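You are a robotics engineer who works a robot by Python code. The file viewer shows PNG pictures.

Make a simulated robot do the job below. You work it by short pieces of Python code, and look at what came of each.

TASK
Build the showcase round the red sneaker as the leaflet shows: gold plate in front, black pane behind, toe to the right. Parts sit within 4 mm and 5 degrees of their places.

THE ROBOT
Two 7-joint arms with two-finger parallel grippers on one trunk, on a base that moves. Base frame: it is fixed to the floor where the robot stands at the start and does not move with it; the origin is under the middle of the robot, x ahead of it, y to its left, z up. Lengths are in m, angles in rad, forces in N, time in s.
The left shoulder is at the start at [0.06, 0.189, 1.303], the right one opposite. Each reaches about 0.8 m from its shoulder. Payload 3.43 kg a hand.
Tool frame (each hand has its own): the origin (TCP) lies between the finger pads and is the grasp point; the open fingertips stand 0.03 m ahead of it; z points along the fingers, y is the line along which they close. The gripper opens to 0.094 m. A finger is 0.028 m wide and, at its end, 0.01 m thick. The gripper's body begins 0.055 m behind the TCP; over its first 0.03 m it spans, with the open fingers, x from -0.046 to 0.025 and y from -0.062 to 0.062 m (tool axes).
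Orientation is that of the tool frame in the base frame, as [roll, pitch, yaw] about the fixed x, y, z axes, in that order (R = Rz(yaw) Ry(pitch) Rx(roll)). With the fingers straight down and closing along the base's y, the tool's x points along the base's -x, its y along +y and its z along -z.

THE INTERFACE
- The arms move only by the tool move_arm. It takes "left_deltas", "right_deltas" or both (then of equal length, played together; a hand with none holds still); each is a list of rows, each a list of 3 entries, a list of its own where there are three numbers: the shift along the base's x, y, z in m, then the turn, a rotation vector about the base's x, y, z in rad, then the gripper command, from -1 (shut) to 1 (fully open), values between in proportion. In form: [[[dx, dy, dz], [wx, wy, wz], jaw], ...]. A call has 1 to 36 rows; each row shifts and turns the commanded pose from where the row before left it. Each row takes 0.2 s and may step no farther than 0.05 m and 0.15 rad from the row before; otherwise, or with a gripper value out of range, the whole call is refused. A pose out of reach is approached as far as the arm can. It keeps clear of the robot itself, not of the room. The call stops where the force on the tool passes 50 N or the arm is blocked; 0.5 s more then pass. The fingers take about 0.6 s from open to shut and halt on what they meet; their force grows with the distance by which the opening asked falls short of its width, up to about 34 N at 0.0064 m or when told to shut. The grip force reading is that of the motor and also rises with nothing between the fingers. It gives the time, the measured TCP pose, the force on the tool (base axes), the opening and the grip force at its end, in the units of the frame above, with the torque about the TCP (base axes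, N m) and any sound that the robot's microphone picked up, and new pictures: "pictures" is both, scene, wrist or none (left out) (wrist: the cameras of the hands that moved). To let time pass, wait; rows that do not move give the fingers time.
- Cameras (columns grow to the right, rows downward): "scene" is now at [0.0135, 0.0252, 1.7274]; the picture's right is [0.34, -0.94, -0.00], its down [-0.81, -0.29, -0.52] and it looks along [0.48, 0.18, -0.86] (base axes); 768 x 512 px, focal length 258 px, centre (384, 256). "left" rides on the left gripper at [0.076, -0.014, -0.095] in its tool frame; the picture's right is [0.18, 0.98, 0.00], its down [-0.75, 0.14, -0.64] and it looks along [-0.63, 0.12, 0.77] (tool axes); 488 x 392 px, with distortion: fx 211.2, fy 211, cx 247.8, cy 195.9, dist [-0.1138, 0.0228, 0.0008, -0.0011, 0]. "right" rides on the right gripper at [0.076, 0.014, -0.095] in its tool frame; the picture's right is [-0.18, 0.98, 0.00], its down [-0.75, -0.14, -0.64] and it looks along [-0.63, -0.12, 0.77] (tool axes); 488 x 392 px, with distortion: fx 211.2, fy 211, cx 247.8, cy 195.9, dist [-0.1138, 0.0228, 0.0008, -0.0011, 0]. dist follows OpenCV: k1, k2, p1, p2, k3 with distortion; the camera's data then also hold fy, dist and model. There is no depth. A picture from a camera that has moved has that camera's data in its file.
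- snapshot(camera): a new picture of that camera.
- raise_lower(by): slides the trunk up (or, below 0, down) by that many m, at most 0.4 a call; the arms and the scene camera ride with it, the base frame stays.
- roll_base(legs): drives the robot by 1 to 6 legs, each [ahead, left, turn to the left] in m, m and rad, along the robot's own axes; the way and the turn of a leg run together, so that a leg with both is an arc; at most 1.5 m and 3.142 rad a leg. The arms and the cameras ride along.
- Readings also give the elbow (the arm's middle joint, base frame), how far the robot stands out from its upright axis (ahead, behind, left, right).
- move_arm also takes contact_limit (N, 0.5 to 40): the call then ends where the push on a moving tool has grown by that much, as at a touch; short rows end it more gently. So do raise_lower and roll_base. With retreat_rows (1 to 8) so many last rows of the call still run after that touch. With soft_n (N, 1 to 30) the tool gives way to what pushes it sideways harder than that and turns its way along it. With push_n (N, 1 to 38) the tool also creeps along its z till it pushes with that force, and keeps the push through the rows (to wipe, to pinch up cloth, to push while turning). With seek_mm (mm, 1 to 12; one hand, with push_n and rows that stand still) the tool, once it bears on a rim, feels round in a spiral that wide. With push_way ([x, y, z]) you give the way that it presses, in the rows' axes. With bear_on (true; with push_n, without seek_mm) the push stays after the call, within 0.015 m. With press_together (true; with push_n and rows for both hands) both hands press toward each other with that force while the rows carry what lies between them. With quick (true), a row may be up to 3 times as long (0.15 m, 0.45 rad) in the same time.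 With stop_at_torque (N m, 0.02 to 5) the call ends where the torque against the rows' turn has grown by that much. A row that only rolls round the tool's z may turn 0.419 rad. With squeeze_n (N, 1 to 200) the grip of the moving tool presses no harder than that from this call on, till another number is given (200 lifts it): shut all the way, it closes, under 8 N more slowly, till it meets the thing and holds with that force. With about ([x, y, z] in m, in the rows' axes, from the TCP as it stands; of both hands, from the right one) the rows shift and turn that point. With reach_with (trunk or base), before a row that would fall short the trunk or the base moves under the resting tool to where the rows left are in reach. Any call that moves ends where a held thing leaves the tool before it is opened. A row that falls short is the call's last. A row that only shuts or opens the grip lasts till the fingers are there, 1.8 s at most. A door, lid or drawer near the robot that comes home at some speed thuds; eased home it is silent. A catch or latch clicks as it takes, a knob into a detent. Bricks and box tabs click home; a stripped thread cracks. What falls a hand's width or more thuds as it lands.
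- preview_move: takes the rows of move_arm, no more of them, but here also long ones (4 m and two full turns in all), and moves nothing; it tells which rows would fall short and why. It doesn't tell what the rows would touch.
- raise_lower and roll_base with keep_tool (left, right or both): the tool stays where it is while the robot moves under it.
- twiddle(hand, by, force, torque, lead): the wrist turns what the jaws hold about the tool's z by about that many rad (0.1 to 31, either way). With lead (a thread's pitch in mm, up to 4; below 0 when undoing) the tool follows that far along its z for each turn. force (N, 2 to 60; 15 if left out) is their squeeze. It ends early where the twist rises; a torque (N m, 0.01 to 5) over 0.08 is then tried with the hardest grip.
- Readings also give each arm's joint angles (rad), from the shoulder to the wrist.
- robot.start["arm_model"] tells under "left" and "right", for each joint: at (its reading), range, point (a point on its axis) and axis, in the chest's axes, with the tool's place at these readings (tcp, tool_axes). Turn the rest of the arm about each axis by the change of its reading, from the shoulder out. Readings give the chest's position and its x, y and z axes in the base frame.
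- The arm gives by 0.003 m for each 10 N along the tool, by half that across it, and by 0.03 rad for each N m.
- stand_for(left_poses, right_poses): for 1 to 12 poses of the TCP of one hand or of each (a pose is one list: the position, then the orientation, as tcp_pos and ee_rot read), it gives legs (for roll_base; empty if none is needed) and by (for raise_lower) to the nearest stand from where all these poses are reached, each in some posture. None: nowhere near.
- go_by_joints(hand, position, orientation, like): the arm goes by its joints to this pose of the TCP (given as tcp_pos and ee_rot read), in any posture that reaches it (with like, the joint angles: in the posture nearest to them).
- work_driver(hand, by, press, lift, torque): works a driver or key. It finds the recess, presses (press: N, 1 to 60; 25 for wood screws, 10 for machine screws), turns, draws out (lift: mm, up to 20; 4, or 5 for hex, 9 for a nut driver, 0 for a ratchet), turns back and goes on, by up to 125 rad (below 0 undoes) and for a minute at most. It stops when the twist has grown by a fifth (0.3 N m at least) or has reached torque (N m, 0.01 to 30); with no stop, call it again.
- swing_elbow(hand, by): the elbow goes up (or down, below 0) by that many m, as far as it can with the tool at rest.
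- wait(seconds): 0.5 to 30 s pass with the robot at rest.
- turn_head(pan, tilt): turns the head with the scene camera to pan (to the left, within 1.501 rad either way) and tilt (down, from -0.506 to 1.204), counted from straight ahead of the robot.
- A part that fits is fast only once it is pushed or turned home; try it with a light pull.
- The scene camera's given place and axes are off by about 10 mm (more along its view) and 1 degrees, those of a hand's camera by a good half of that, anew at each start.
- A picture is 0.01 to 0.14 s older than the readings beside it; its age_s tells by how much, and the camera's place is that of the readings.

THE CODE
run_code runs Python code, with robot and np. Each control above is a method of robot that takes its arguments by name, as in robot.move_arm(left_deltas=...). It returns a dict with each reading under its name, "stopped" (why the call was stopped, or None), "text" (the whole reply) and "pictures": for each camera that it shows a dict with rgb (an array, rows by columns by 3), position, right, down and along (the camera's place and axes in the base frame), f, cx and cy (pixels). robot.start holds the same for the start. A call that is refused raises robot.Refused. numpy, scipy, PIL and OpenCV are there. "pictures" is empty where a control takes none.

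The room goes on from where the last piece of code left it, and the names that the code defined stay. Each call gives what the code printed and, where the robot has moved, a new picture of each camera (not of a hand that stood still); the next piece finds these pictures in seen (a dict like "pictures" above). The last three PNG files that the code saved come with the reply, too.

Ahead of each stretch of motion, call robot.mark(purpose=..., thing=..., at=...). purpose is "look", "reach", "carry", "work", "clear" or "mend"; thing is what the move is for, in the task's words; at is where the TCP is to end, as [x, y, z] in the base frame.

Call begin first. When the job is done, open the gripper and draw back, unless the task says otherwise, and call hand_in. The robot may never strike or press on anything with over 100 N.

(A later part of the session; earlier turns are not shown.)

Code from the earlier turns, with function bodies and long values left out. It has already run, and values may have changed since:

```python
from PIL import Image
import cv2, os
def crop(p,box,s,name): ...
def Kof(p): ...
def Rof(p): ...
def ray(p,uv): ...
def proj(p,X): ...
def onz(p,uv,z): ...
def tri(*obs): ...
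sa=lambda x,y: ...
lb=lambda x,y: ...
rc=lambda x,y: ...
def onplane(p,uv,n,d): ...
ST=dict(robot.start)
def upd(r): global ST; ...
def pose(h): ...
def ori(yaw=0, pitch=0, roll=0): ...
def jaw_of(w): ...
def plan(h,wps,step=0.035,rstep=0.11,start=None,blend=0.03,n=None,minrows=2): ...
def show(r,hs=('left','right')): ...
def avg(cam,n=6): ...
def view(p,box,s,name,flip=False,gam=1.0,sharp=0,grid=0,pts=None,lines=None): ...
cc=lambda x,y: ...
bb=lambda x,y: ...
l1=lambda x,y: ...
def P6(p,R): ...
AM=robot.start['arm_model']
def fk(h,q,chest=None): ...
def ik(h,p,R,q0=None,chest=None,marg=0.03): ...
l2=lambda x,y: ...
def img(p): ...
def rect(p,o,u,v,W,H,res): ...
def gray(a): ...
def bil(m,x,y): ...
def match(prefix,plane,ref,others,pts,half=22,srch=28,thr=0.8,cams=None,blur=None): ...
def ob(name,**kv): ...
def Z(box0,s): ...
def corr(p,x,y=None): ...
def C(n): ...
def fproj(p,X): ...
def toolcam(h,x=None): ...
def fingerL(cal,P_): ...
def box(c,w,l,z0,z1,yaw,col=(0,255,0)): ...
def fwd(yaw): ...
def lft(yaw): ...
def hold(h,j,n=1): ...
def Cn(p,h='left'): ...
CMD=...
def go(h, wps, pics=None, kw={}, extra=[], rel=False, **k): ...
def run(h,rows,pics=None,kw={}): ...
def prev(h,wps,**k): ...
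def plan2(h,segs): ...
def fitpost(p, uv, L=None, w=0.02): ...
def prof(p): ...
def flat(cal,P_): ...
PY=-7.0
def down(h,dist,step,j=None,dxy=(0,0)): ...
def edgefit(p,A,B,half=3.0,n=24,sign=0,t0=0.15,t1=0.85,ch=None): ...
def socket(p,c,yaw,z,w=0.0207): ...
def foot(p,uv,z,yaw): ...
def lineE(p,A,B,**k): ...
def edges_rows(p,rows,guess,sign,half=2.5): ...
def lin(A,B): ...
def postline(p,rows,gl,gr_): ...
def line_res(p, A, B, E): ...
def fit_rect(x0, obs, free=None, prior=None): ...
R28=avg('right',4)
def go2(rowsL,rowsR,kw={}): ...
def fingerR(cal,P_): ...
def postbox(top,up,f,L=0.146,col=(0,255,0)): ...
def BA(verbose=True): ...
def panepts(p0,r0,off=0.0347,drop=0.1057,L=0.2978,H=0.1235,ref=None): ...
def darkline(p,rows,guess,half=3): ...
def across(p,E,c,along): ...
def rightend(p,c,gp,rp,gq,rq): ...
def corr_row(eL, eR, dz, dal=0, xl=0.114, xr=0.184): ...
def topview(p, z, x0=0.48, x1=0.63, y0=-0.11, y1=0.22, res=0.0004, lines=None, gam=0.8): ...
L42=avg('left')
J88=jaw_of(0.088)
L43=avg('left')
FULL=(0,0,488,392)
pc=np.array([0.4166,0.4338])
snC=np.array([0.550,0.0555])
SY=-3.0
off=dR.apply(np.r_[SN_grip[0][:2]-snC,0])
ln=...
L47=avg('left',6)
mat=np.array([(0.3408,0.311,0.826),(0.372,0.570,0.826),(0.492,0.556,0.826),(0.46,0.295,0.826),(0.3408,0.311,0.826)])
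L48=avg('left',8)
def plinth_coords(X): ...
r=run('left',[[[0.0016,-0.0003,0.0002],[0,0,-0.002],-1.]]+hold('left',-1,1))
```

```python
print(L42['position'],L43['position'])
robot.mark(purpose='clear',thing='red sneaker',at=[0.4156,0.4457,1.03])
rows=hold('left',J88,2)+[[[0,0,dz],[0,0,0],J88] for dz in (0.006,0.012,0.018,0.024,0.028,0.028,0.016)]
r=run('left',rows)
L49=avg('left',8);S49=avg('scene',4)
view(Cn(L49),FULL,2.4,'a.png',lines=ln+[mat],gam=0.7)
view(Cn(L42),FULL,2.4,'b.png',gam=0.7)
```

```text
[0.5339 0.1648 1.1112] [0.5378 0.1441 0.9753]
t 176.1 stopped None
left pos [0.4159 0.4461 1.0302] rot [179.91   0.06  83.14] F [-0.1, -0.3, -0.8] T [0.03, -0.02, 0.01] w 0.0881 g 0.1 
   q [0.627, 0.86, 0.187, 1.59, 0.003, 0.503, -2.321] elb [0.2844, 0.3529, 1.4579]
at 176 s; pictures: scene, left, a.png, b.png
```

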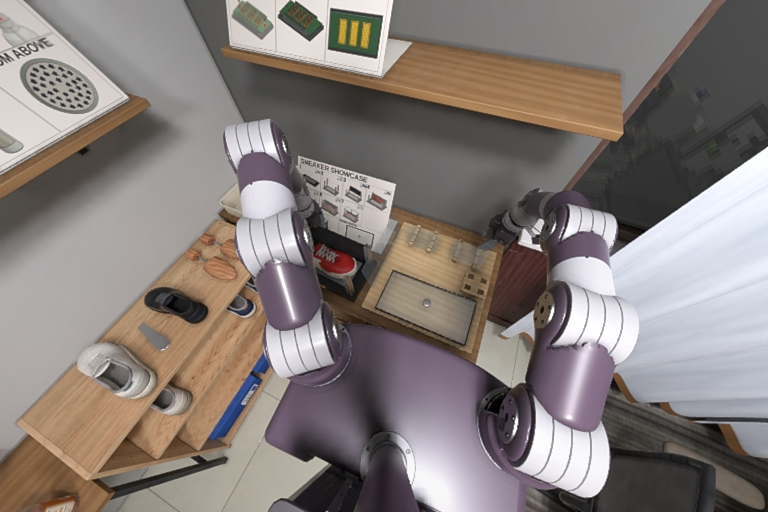

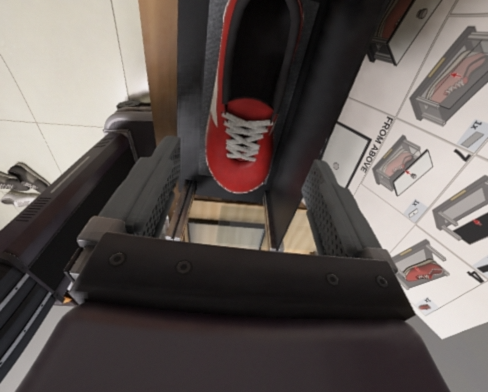

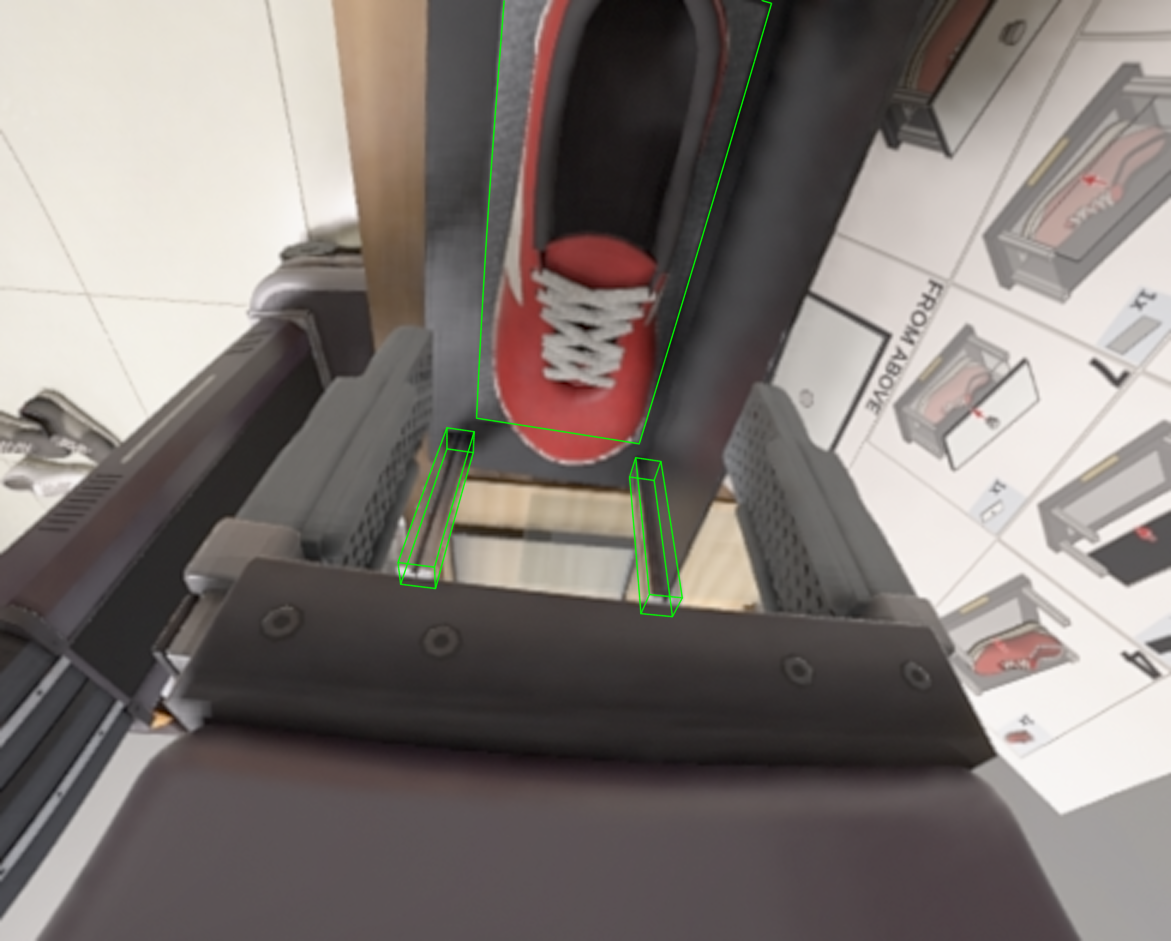

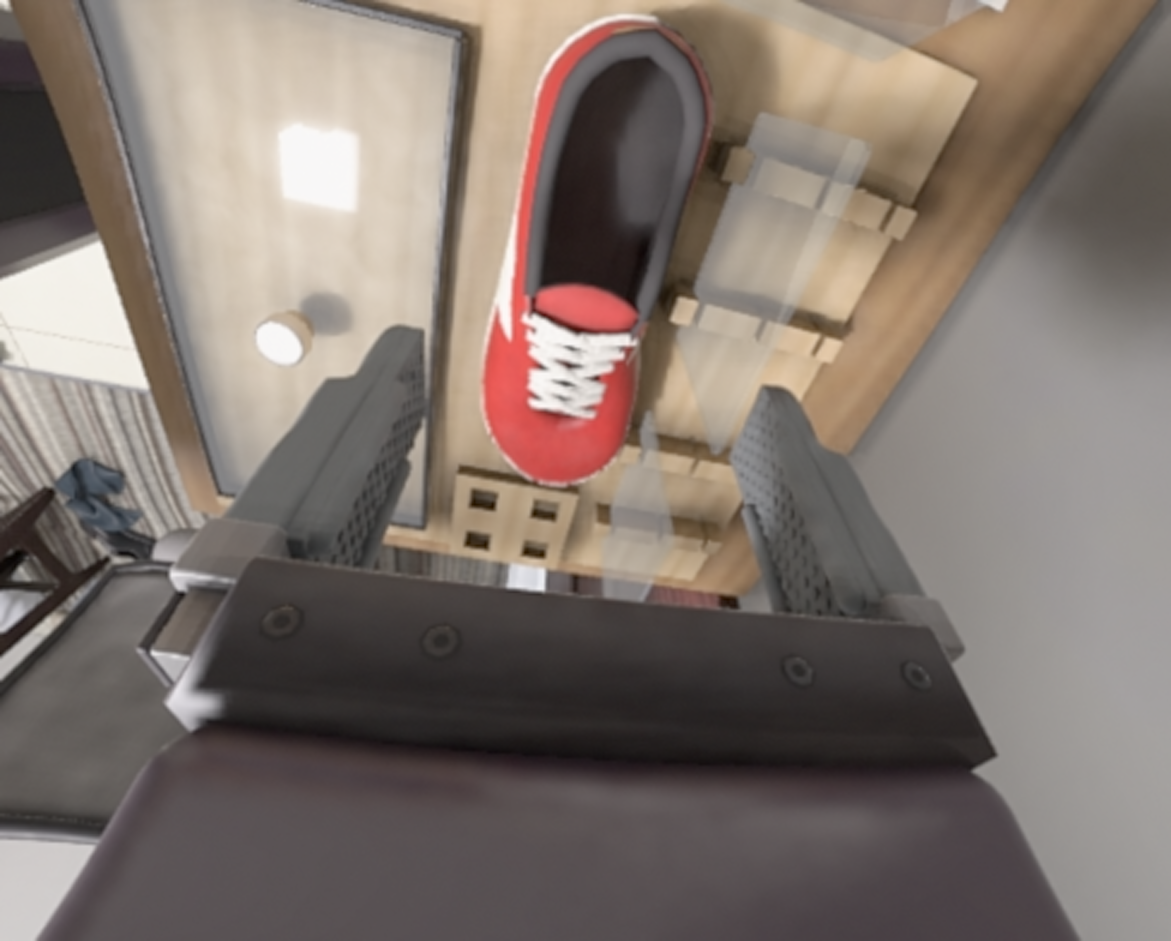

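```python
def ptop(p,z,w=0.10,l=0.19,res=0.0004,gam=0.7,c=pc,yaw=PY):
    W=int(2*l/res);H=int(2*w/res)
    o=np.r_[c,z]+w*fwd(yaw)+l*lft(yaw)
    a=rect(p,o,-lft(yaw),-fwd(yaw),W,H,res)[0];a=(np.clip(a/255,0,1)**gam*255).astype(np.uint8).copy()
    for y in np.arange(-0.18,0.181,0.02):
        X=int(round((l-y)/res));cv2.line(a,(X,0),(X,6),(255,255,0),1);cv2.putText(a,'%d'%round(y*1000),(X-10,18),0,0.35,(255,255,0),1)
    for x in np.arange(-0.08,0.081,0.02):
        Y=int(round((w-x)/res));cv2.line(a,(0,Y),(6,Y),(255,255,0),1);cv2.putText(a,'%d'%round(x*1000),(8,Y+4),0,0.35,(255,255,0),1)
    cv2.rectangle(a,(int(round((l-0.1345)/res)),int(round((w-0.049)/res))),(int(round((l+0.1345)/res)),int(round((w+0.049)/res))),(0,255,0),1)
    cv2.line(a,(0,H//2),(W,H//2),(0,255,255),1)
    return a
a=np.vstack([ptop(Cn(L49),0.826+0.028),ptop(Cn(L42),0.8075+0.028,c=snC,yaw=SY)])
Image.fromarray(a).save('a.png')
print(np.round(AM['left']['range'],2))
print(ST['chest position'] if 'chest position' in ST else list(ST.keys()))
```

```text
[[-2.25  2.25]
 [-0.31  2.71]
 [-0.45  1.66]
 [ 0.03  2.57]
 [-2.86  2.86]
 [-2.01  0.96]
 [-3.    3.  ]]
[0.0031, 0.0009, 1.3045]
at 176 s; pictures: a.png
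```

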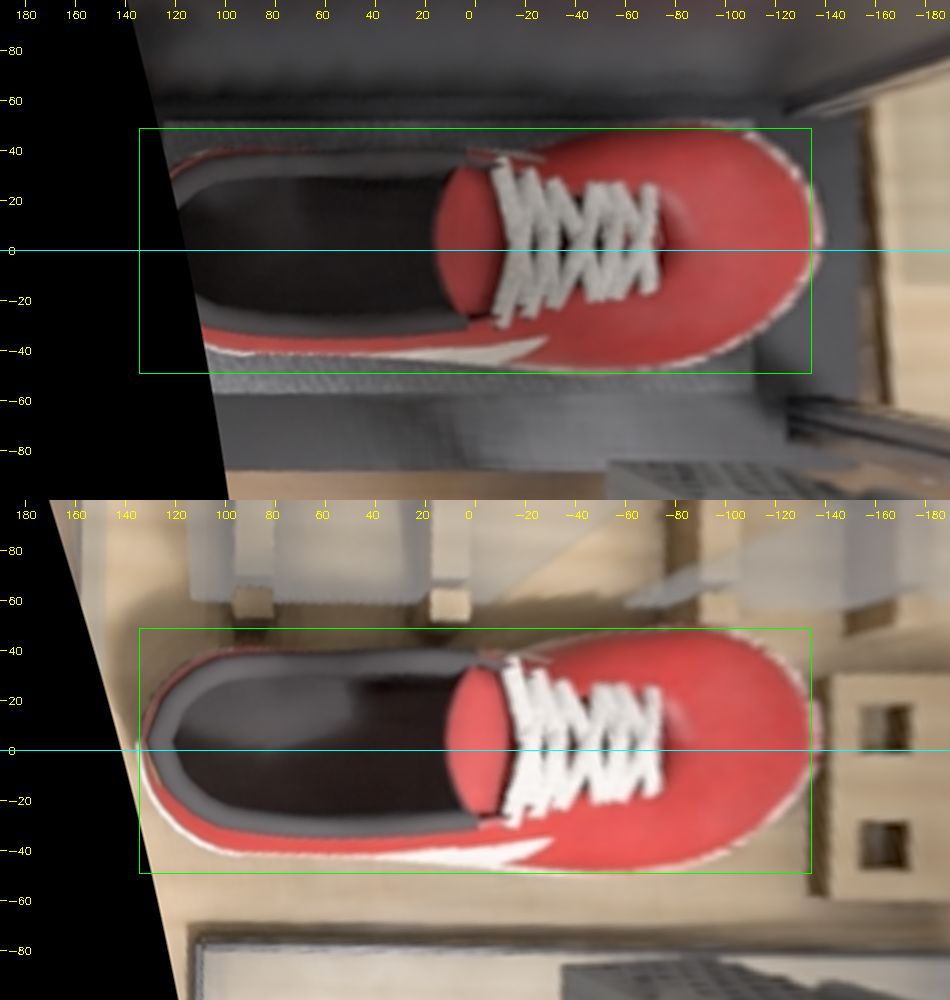

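```python
qL=np.array(ST['left_joint angles']);ch0=np.array(ST['chest position'])
paneL=np.array([0.621,0.1007]);
print(np.round(np.array(fk('left',qL)[2]),3), fk('left',qL)[0])
q0=np.array([-0.24,1.5,0.0,1.0,0,0.6,-1.4])
for dx in (0,0.015,0.025):
  for dz in (0,-0.05,-0.1):
    s=''
    for pit in (10,17,25):
      for roll in (0,):
        res=[]
        for z in (0.915,0.945,0.99):
            q,e,ea=ik('left',np.r_[paneL,z],ori(-93.5,pit,roll),q0,ch0+[dx,0,dz],marg=0.05)
            res.append('%.1f/%.1f(%.2f)'%(e,ea,q[5]))
        s+=' | p%d '%pit+' '.join(res)
    print(dx,dz,s)
```

```text
[[0.061 0.19  1.205]
 [0.061 0.19  1.305]
 [0.159 0.261 1.408]
 [0.284 0.352 1.457]
 [0.343 0.394 1.398]
 [0.415 0.446 1.237]
 [0.415 0.446 1.167]] [0.4146 0.4458 1.032 ]
0 0  | p10 6.3/1.2(0.91) 4.4/0.9(0.91) 4.2/1.0(0.91) | p17 8.0/1.6(0.91) 6.1/1.3(0.91) 5.8/1.4(0.91) | p25 12.0/2.6(0.91) 10.1/2.3(0.91) 9.6/2.4(0.91)
0 -0.05  | p10 4.0/0.9(0.91) 4.3/1.0(0.91) 6.8/1.7(0.91) | p17 5.6/1.3(0.91) 5.9/1.4(0.91) 8.2/2.1(0.91) | p25 9.6/2.3(0.91) 9.7/2.5(0.91) 11.7/3.1(0.91)
0 -0.1  | p10 5.2/1.2(0.91) 7.2/1.8(0.91) 11.6/3.0(0.91) | p17 6.7/1.6(0.91) 8.5/2.2(0.91) 12.8/3.4(0.91) | p25 10.4/2.7(0.91) 12.0/3.2(0.91) 15.9/4.4(0.91)
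0.015 0  | p10 0.0/0.0(0.89) 0.0/0.0(0.88) 0.0/0.0(0.89) | p17 0.9/0.2(0.91) 0.0/0.0(0.91) 0.0/0.0(0.91) | p25 5.4/1.2(0.91) 4.0/1.0(0.91) 4.2/1.1(0.91)
0.015 -0.05  | p10 0.0/0.0(0.88) 0.0/0.0(0.89) 1.3/0.3(0.91) | p17 0.0/0.0(0.91) 0.1/0.0(0.91) 2.8/0.7(0.91) | p25 3.8/0.9(0.91) 4.3/1.1(0.91) 6.7/1.8(0.91)
0.015 -0.1  | p10 0.0/0.0(0.91) 1.7/0.4(0.91) 6.6/1.7(0.91) | p17 1.1/0.3(0.91) 3.3/0.8(0.91) 7.9/2.1(0.91) | p25 5.2/1.4(0.91) 7.1/1.9(0.91) 11.3/3.2(0.91)
0.025 0  | p10 0.0/0.0(0.82) 0.0/0.0(0.81) 0.0/0.0(0.83) | p17 0.0/0.0(0.86) 0.0/0.0(0.85) 0.0/0.0(0.86) | p25 1.2/0.3(0.91) 0.2/0.0(0.91) 0.7/0.2(0.91)
0.025 -0.05  | p10 0.0/0.0(0.82) 0.0/0.0(0.84) 0.0/0.0(0.88) | p17 0.0/0.0(0.85) 0.0/0.0(0.87) 0.0/0.0(0.91) | p25 0.2/0.0(0.91) 0.9/0.2(0.91) 3.6/1.0(0.91)
0.025 -0.1  | p10 0.0/0.0(0.86) 0.0/0.0(0.89) 3.3/0.9(0.91) | p17 0.0/0.0(0.88) 0.0/0.0(0.91) 4.7/1.3(0.91) | p25 1.9/0.5(0.91) 4.0/1.1(0.91) 8.4/2.4(0.91)
at 176 s; pictures: none, as the robot has not moved
```

```python
def P6(p,R): return list(map(float,p))+R.as_euler('xyz').tolist()
lp=[P6(np.r_[paneL,0.915],ori(-93.5,17)),P6(np.r_[paneL,0.97],ori(-93.5,17)),P6([0.435,0.587,0.931],ori(-7,17)),P6([0.435,0.587,1.06],ori(-7,17))]
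rp=[P6([0.6095,-0.088,0.915],ori(86.5,17)),P6([0.397,0.279,0.931],ori(-7,17)),P6([0.397,0.279,1.07],ori(-7,17))]
r=robot.stand_for(left_poses=lp,right_poses=rp);print(r['text'])
# the base's front and the table's legs in the last hand picture
view(Cn(L49),(0,60,200,330),4,'a.png',gam=0.6,grid=20,lines=[np.array([[0.23,-0.25,z],[0.23,0.26,z]]) for z in (0.05,0.25)]+[(np.array([[0.28,-0.3,z],[0.28,0.7,z]]),(255,0,0)) for z in (0.0,0.8)])
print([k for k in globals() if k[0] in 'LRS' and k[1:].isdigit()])
```

```text
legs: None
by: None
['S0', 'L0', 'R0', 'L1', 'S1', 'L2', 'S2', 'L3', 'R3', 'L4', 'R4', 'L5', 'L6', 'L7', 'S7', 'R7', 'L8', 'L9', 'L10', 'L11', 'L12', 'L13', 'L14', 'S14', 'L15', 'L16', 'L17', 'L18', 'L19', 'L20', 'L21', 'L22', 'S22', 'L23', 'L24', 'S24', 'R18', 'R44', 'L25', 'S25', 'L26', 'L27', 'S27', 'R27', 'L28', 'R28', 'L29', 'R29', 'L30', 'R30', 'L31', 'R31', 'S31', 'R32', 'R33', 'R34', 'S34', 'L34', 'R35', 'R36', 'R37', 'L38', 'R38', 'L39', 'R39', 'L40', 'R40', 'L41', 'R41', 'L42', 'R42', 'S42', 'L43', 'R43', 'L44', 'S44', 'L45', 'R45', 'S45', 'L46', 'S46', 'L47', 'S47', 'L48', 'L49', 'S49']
at 176 s; pictures: scene, a.png
```

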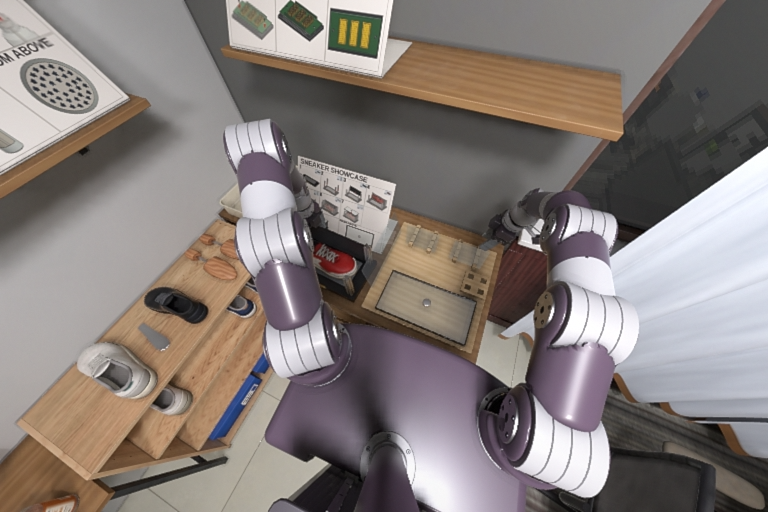

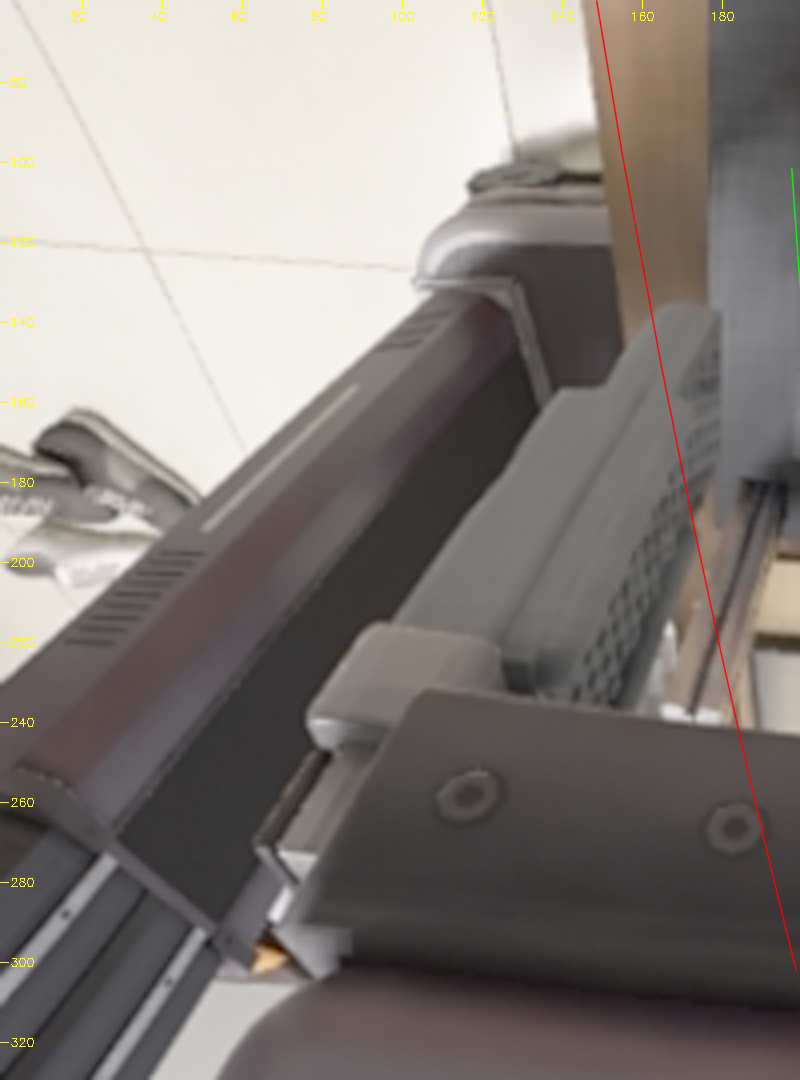

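```python
for nm,kw in [('L pick',dict(left_poses=lp[:2])),('L place',dict(left_poses=lp[2:])),('L all',dict(left_poses=lp)),('R pick',dict(right_poses=rp[:1])),('R place',dict(right_poses=rp[1:2])),('R place hi',dict(right_poses=rp[2:])),('R all',dict(right_poses=rp))]:
    r=robot.stand_for(**kw);print(nm,r['text'].replace('\n',' '))
qR=np.array(ST['right_joint angles']);print(qR, np.round(AM['right']['range'],2))
for dx in (0,0.025):
  for pit in (10,17,25,32):
    s=''
    for z in (0.931,1.0,1.07):
        q,e,ea=ik('right',np.array([0.397,0.279,z]),ori(-7,pit),np.array([0.8,1.0,0,1.3,0,0.5,0]),ch0+[dx,0,0],marg=0.05)
        s+=' | %.1f/%.1f %s'%(e,ea,np.round(q,2))
    print(dx,pit,s)
```

```text
L pick legs: [[0.375, -0.45, 0.0]] by: -0.1
L place legs: [[0.0, 0.075, 0.0]] by: -0.1
L all legs: [[0.0, 0.225, 0.0], [0.0, 0.0, -1.047]] by: 0.0
R pick legs: [[0.0, 0.0, 0.262]] by: -0.2
R place legs: [[0.0, 0.15, 0.0]] by: 0.0
R place hi legs: [[0.0, 0.15, 0.0]] by: 0.0
R all legs: [[0.0, 0.075, 0.0], [0.0, 0.0, 0.262]] by: -0.1
[-0.005  1.084  0.319  0.895  0.4    0.864 -1.772] [[-2.25  2.25]
 [-0.31  2.71]
 [-0.45  1.66]
 [ 0.03  2.57]
 [-2.86  2.86]
 [-2.01  0.96]
 [-3.    3.  ]]
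0 10  | 9.0/4.0 [-1.03  1.62 -0.22  0.92  2.81 -0.74 -1.76] | 7.8/4.3 [-1.03  1.43 -0.22  1.08  2.81 -0.77 -1.76] | 2.3/0.6 [-1.    1.3  -0.22  1.07 -0.2   0.91  1.24]
0 17  | 0.0/0.0 [-1.04  1.63 -0.14  0.79  2.75 -0.79 -1.71] | 0.0/0.0 [-1.04  1.4  -0.12  0.98  2.75 -0.79 -1.71] | 0.0/0.0 [-1.04  1.24 -0.12  1.07  2.78 -0.86 -1.75]
0 25  | 0.0/0.0 [-1.09  1.61 -0.13  0.87  2.52 -0.74 -1.48] | 0.0/0.0 [-1.09  1.39 -0.12  1.05  2.52 -0.75 -1.49] | 0.0/0.0 [-1.09  1.22 -0.12  1.15  2.57 -0.81 -1.55]
0 32  | 0.0/0.0 [-1.13  1.61 -0.13  0.9   2.31 -0.75 -1.27] | 0.0/0.0 [-1.13  1.39 -0.11  1.09  2.32 -0.76 -1.28] | 0.0/0.0 [-1.13  1.22 -0.11  1.19  2.37 -0.81 -1.35]
0.025 10  | 0.0/0.0 [-1.04  1.55 -0.06  0.8  -0.23  0.79  1.32] | 0.0/0.0 [-1.04  1.34 -0.04  0.97 -0.22  0.81  1.31] | 0.0/0.0 [-1.04  1.18 -0.06  1.06 -0.21  0.89  1.29]
0.025 17  | 0.0/0.0 [-1.08  1.56 -0.12  0.92  2.72 -0.72 -1.62] | 0.0/0.0 [-1.08  1.35 -0.1   1.09  2.73 -0.75 -1.64] | 0.0/0.0 [-1.08  1.19 -0.11  1.17  2.76 -0.82 -1.68]
0.025 25  | 0.0/0.0 [-1.13  1.55 -0.12  0.97  2.47 -0.7  -1.38] | 0.0/0.0 [-1.13  1.34 -0.1   1.14  2.49 -0.72 -1.4 ] | 0.0/0.0 [-1.13  1.18 -0.1   1.23  2.54 -0.79 -1.47]
0.025 32  | 0.0/0.0 [-1.17  1.56 -0.11  0.99  2.28 -0.73 -1.18] | 0.0/0.0 [-1.17  1.35 -0.09  1.16  2.29 -0.75 -1.2 ] | 0.0/0.0 [-1.17  1.18 -0.1   1.26  2.35 -0.8  -1.28]
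at 176 s; pictures: scene
```

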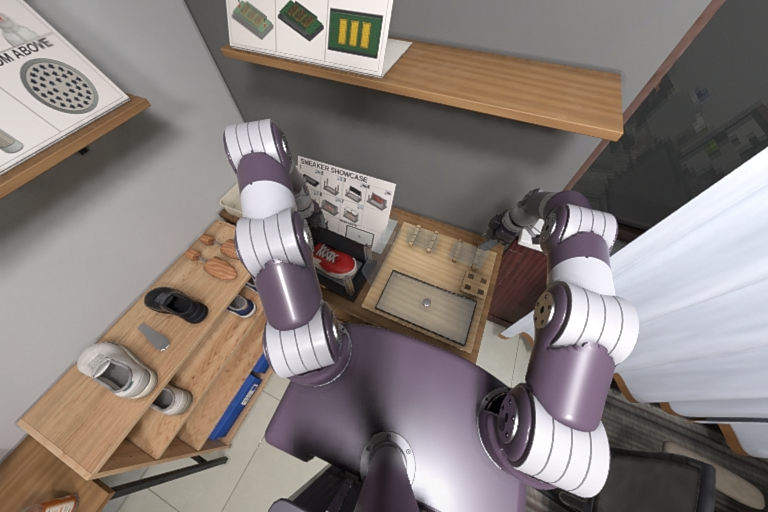

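```python
def longprev(h,wps,start=None):
    p,R=CMD[h] if start is None else start;rows=[]
    for w in wps:
        rows.append([(np.array(w[0])-p).tolist(),(w[1]*R.inv()).as_rotvec().tolist(),0.0]);p,R=np.array(w[0],float),w[1]
    r=robot.preview_move(**{h+'_deltas':rows});print(h,r['text']);return r
_=longprev('right',[([0.6095,-0.088,0.96],ori(86.5,17)),([0.6095,-0.088,0.915],ori(86.5,17)),([0.6095,-0.088,0.97],ori(86.5,17)),([0.52,0.0,1.06],ori(60,17)),([0.397,0.279,1.07],ori(-7,17)),([0.397,0.279,0.931],ori(-7,17))])
_=longprev('left',[([0.596,0.1007,1.0],ori(-93.5,17)),([0.596,0.1007,0.915],ori(-93.5,17)),([0.596,0.1007,0.97],ori(-93.5,17)),([0.50,0.25,1.08],ori(-60,17)),([0.41,0.587,1.07],ori(-7,17)),([0.41,0.587,0.931],ori(-7,17))])
_=longprev('left',[([0.606,0.1007,1.0],ori(-93.5,17)),([0.606,0.1007,0.915],ori(-93.5,17)),([0.606,0.1007,0.97],ori(-93.5,17))])
_=longprev('left',[([0.621,0.1007,1.0],ori(-93.5,17)),([0.621,0.1007,0.915],ori(-93.5,17)),([0.621,0.1007,0.97],ori(-93.5,17))])
```

```text
right every row is in reach
left every row is in reach
left every row is in reach
left left hand would fall short: row 1, 2, 3 (row 1: joint 6 at its end (1 is at the shoulder); short by 0.012 m and 0.0 rad; another posture of the arm reaches the last pose; with reach_with the robot looks for a place from which the rows are in reach)
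at 176 s; pictures: scene
```

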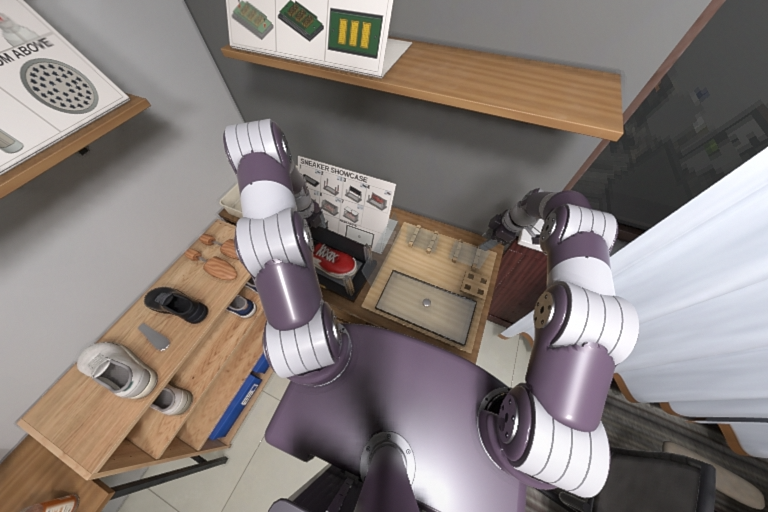

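```python
def sheet(names,s=1.0,cols=3,gam=0.6):
    ims=[]
    for n in names:
        a=globals()[n]['rgb'];a=cv2.resize(a,(int(488*s),int(392*s)),interpolation=cv2.INTER_CUBIC);a=((a/255.)**gam*255).astype(np.uint8).copy();cv2.putText(a,n,(5,18),0,0.6,(0,255,0),2);ims.append(a)
    while len(ims)%cols: ims.append(np.zeros_like(ims[0]))
    return np.vstack([np.hstack(ims[i:i+cols]) for i in range(0,len(ims),cols)])
Image.fromarray(sheet(['L0','R0','L1','L2','L3','R3','R4','R7','R27'])).save('a.png')
Image.fromarray(sheet(['R28','R30','R32','R34','R36','R38','R40','R41','R42'])).save('b.png')
```

```text
at 176 s; pictures: a.png, b.png
```

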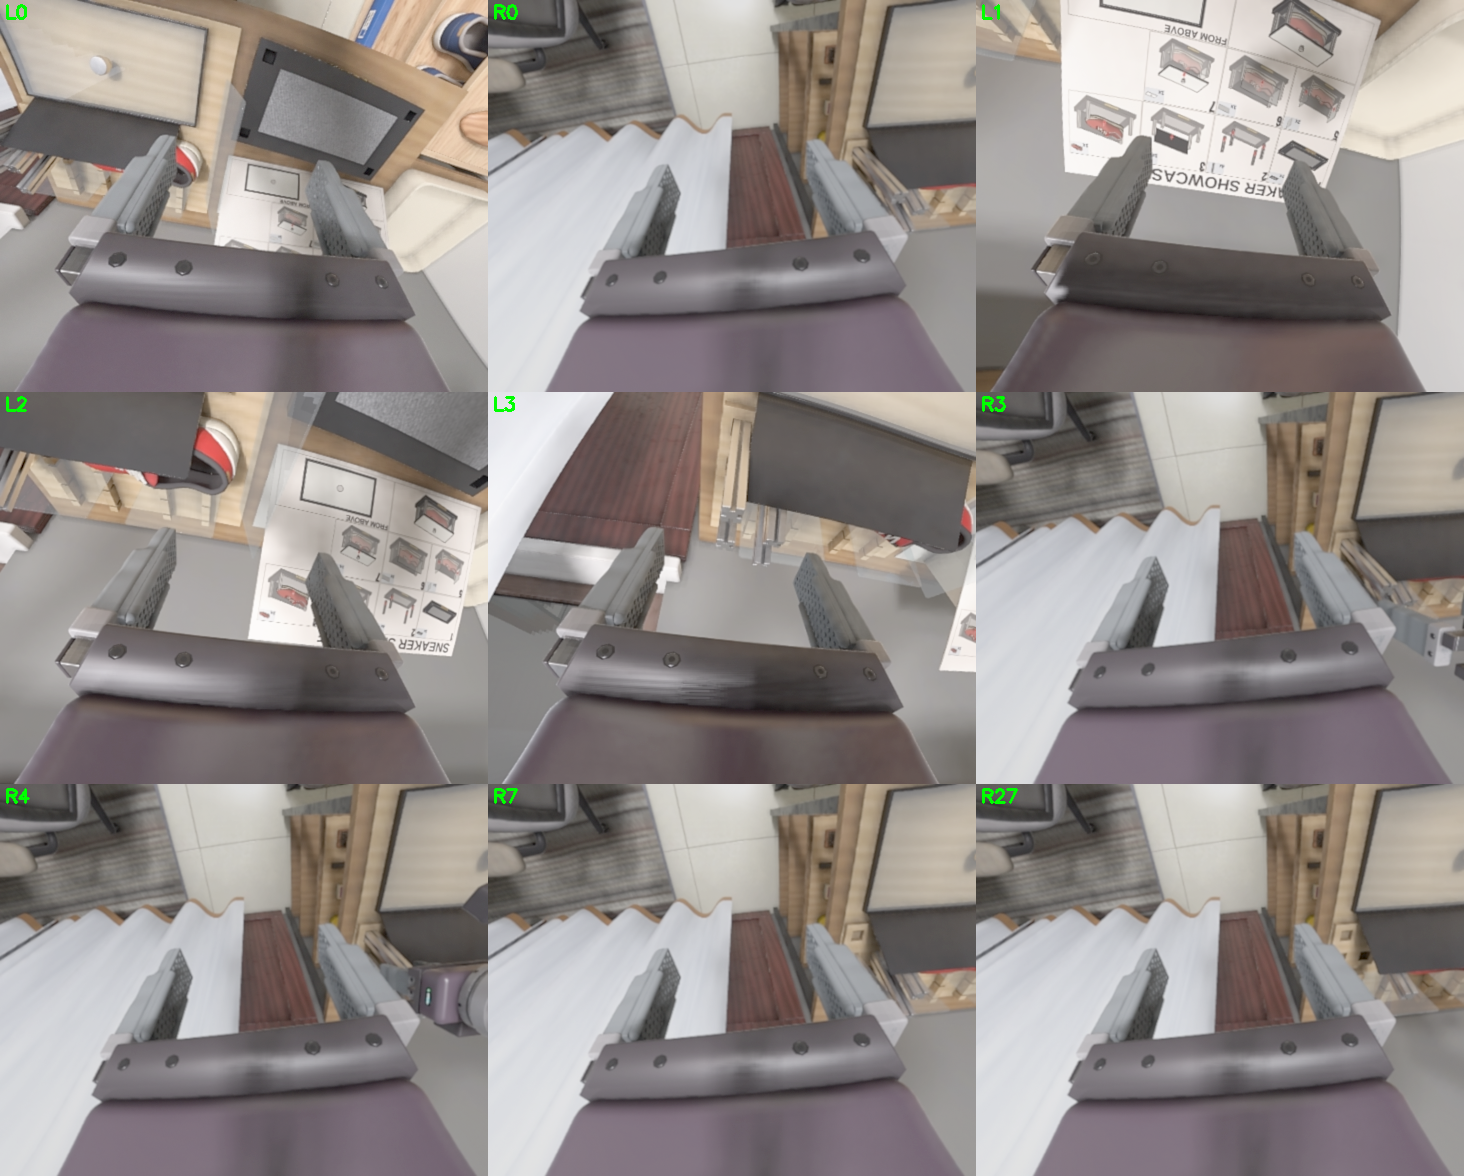

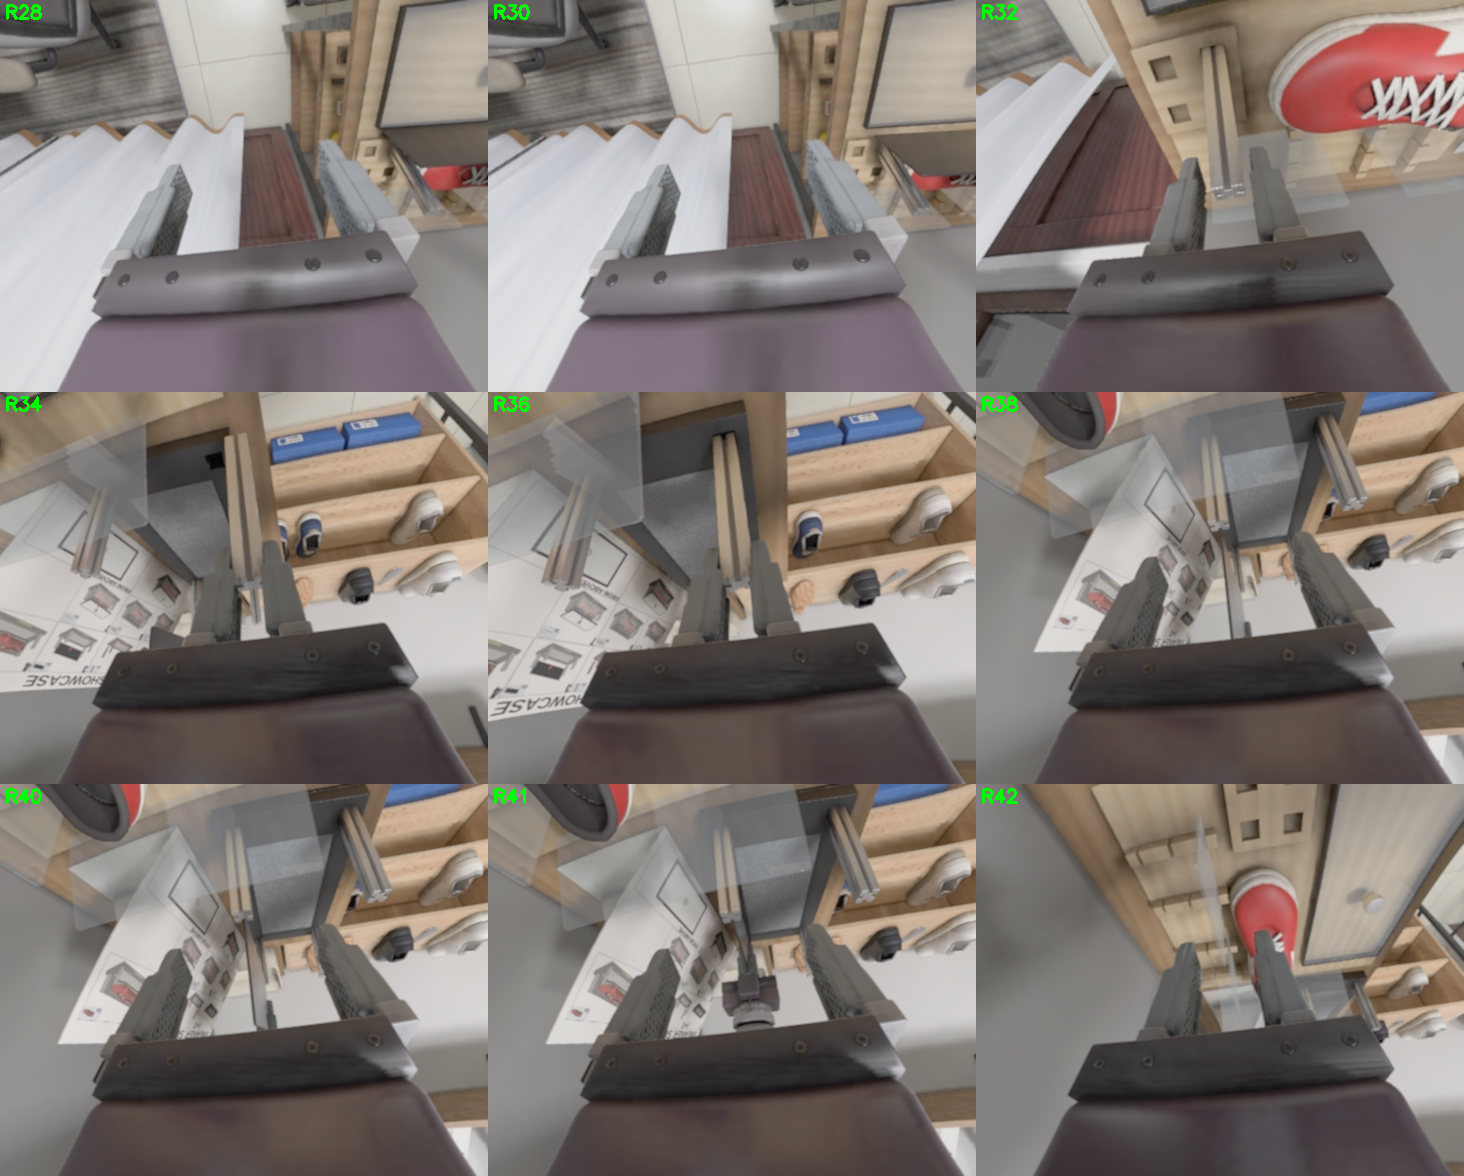

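```python
q=Cn(R28,'right')
lns=[(np.array([[x,-0.5,0],[x,0.1,0]]),c) for x,c in ((0.23,(0,255,0)),(0.28,(255,0,0)))]+[(np.array([[0.1,-0.256,0],[0.6,-0.256,0]]),(0,0,255))]
view(q,(230,0,400,130),7,'a.png',gam=0.6,grid=10,lines=lns)
print(q['position'])
for uv in [(291,32),(291,30),(286,30),(286,22),(320,33)]:
    print(uv,[np.round(onz(q,uv,z),3) for z in (0,0.1,0.2)])
```

```text
[ 0.2885 -0.3642  1.1602]
(291, 32) [array([ 0.313, -0.17 ,  0.   ]), array([ 0.311, -0.187,  0.1  ]), array([ 0.309, -0.203,  0.2  ])]
(291, 30) [array([ 0.305, -0.169,  0.   ]), array([ 0.303, -0.186,  0.1  ]), array([ 0.302, -0.203,  0.2  ])]
(286, 30) [array([ 0.301, -0.192,  0.   ]), array([ 0.3  , -0.207,  0.1  ]), array([ 0.299, -0.221,  0.2  ])]
(286, 22) [array([ 0.27 , -0.189,  0.   ]), array([ 0.272, -0.204,  0.1  ]), array([ 0.273, -0.219,  0.2  ])]
(320, 33) [array([ 0.336, -0.038, -0.   ]), array([ 0.332, -0.066,  0.1  ]), array([ 0.328, -0.094,  0.2  ])]
at 176 s; pictures: a.png
```

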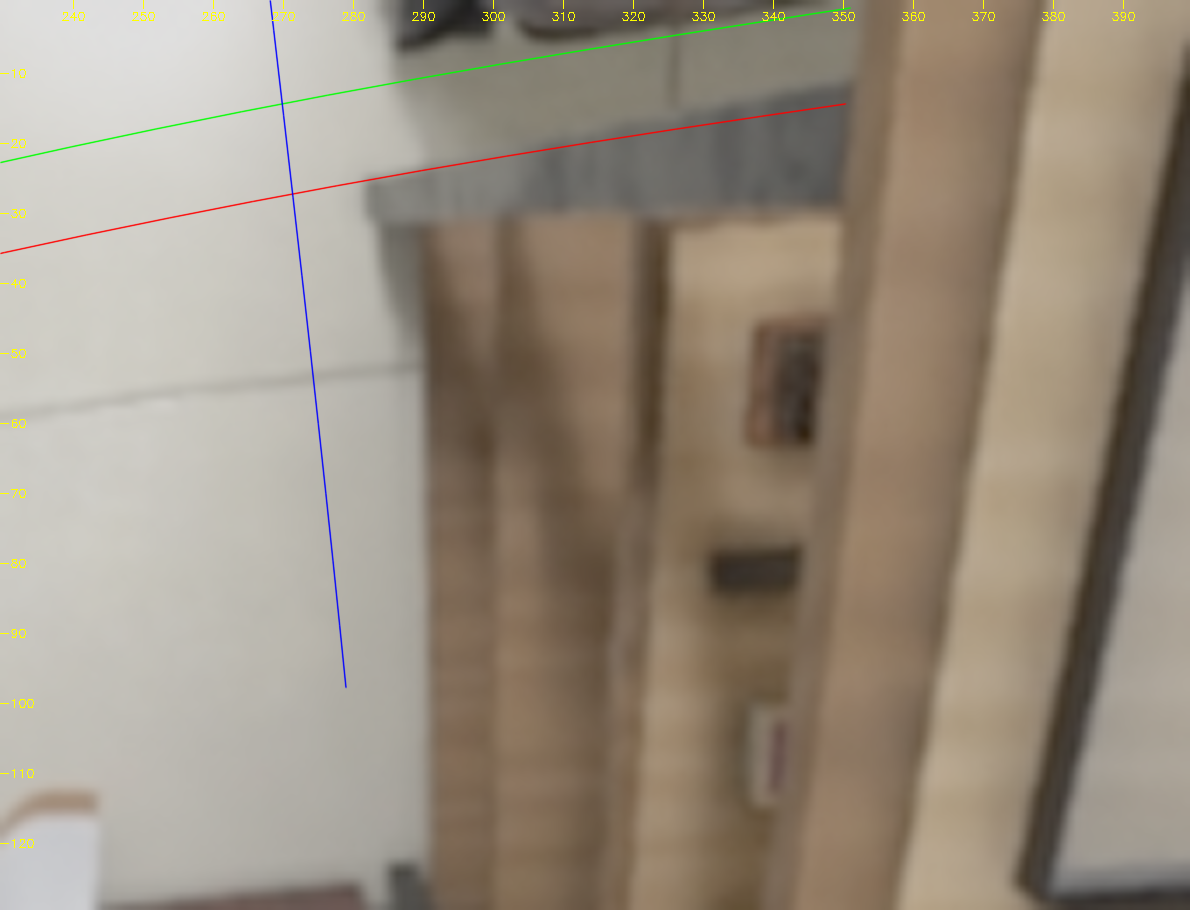

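```python
R50=avg('right',8)
robot.mark(purpose='reach',thing='left clear side pane',at=[0.621,0.1007,0.915])
r=upd(robot.roll_base(legs=[[0.022,0,0]]));show(r)
print([l for l in r['text'].split('\n') if 'robot x' in l or 'chest' in l or 'stands' in l])
CMD['left']=pose('left');CMD['right']=pose('right')
R51=avg('right',8);L51=avg('left',8)
view(Cn(L51),FULL,2.4,'a.png',lines=ln+[mat],gam=0.7)
def paneline(c,yaw,L=0.132,z0=0.8075,z1=0.933):
    d=lft(yaw)*L/2;c=np.r_[c[:2],0]
    return np.array([c+d+[0,0,z0],c+d+[0,0,z1],c-d+[0,0,z1],c-d+[0,0,z0],c+d+[0,0,z0]])
paneR=np.array([0.6095,-0.088])
view(Cn(R50,'right'),(160,10,340,260),4,'b.png',gam=0.7,lines=[paneline(paneR,-3.5),paneline(paneL,-3.5)])
view(Cn(R51,'right'),(160,10,340,260),4,'c.png',gam=0.7,lines=[paneline(paneR,-3.5),paneline(paneL,-3.5)])
```

```text
t 177.5 stopped None
left pos [0.441  0.4457 1.03  ] rot [-179.79    0.29   83.08] F [0.3, -0.8, -0.1] T [0.0, 0.02, -0.02] w 0.0881 g 0.1 
   q [0.627, 0.862, 0.187, 1.588, 0.003, 0.504, -2.321] elb [0.3039, 0.3494, 1.4539]
right pos [ 0.6172 -0.1242  1.0192] rot [179.85  17.13 -93.45] F [-0.6, 0.5, 0.5] T [0.02, 0.01, 0.0] w 0.0399 g 0.1 
   q [-0.005, 1.082, 0.321, 0.897, 0.4, 0.864, -1.772] elb [0.3834, -0.1875, 1.373]
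['robot x, y, heading: [0.0236, -0.0014, 0.0]', 'stands out: [0.644, 0.238, 0.55, 0.257]', 'chest position: [0.0263, 0.0001, 1.3048]', 'chest axes: [[1.0, -0.0001, -0.004], [0.0001, 1.0, -0.0009], [0.004, 0.0009, 1.0]]']
at 178 s; pictures: scene, right, left, a.png, b.png, c.png
```

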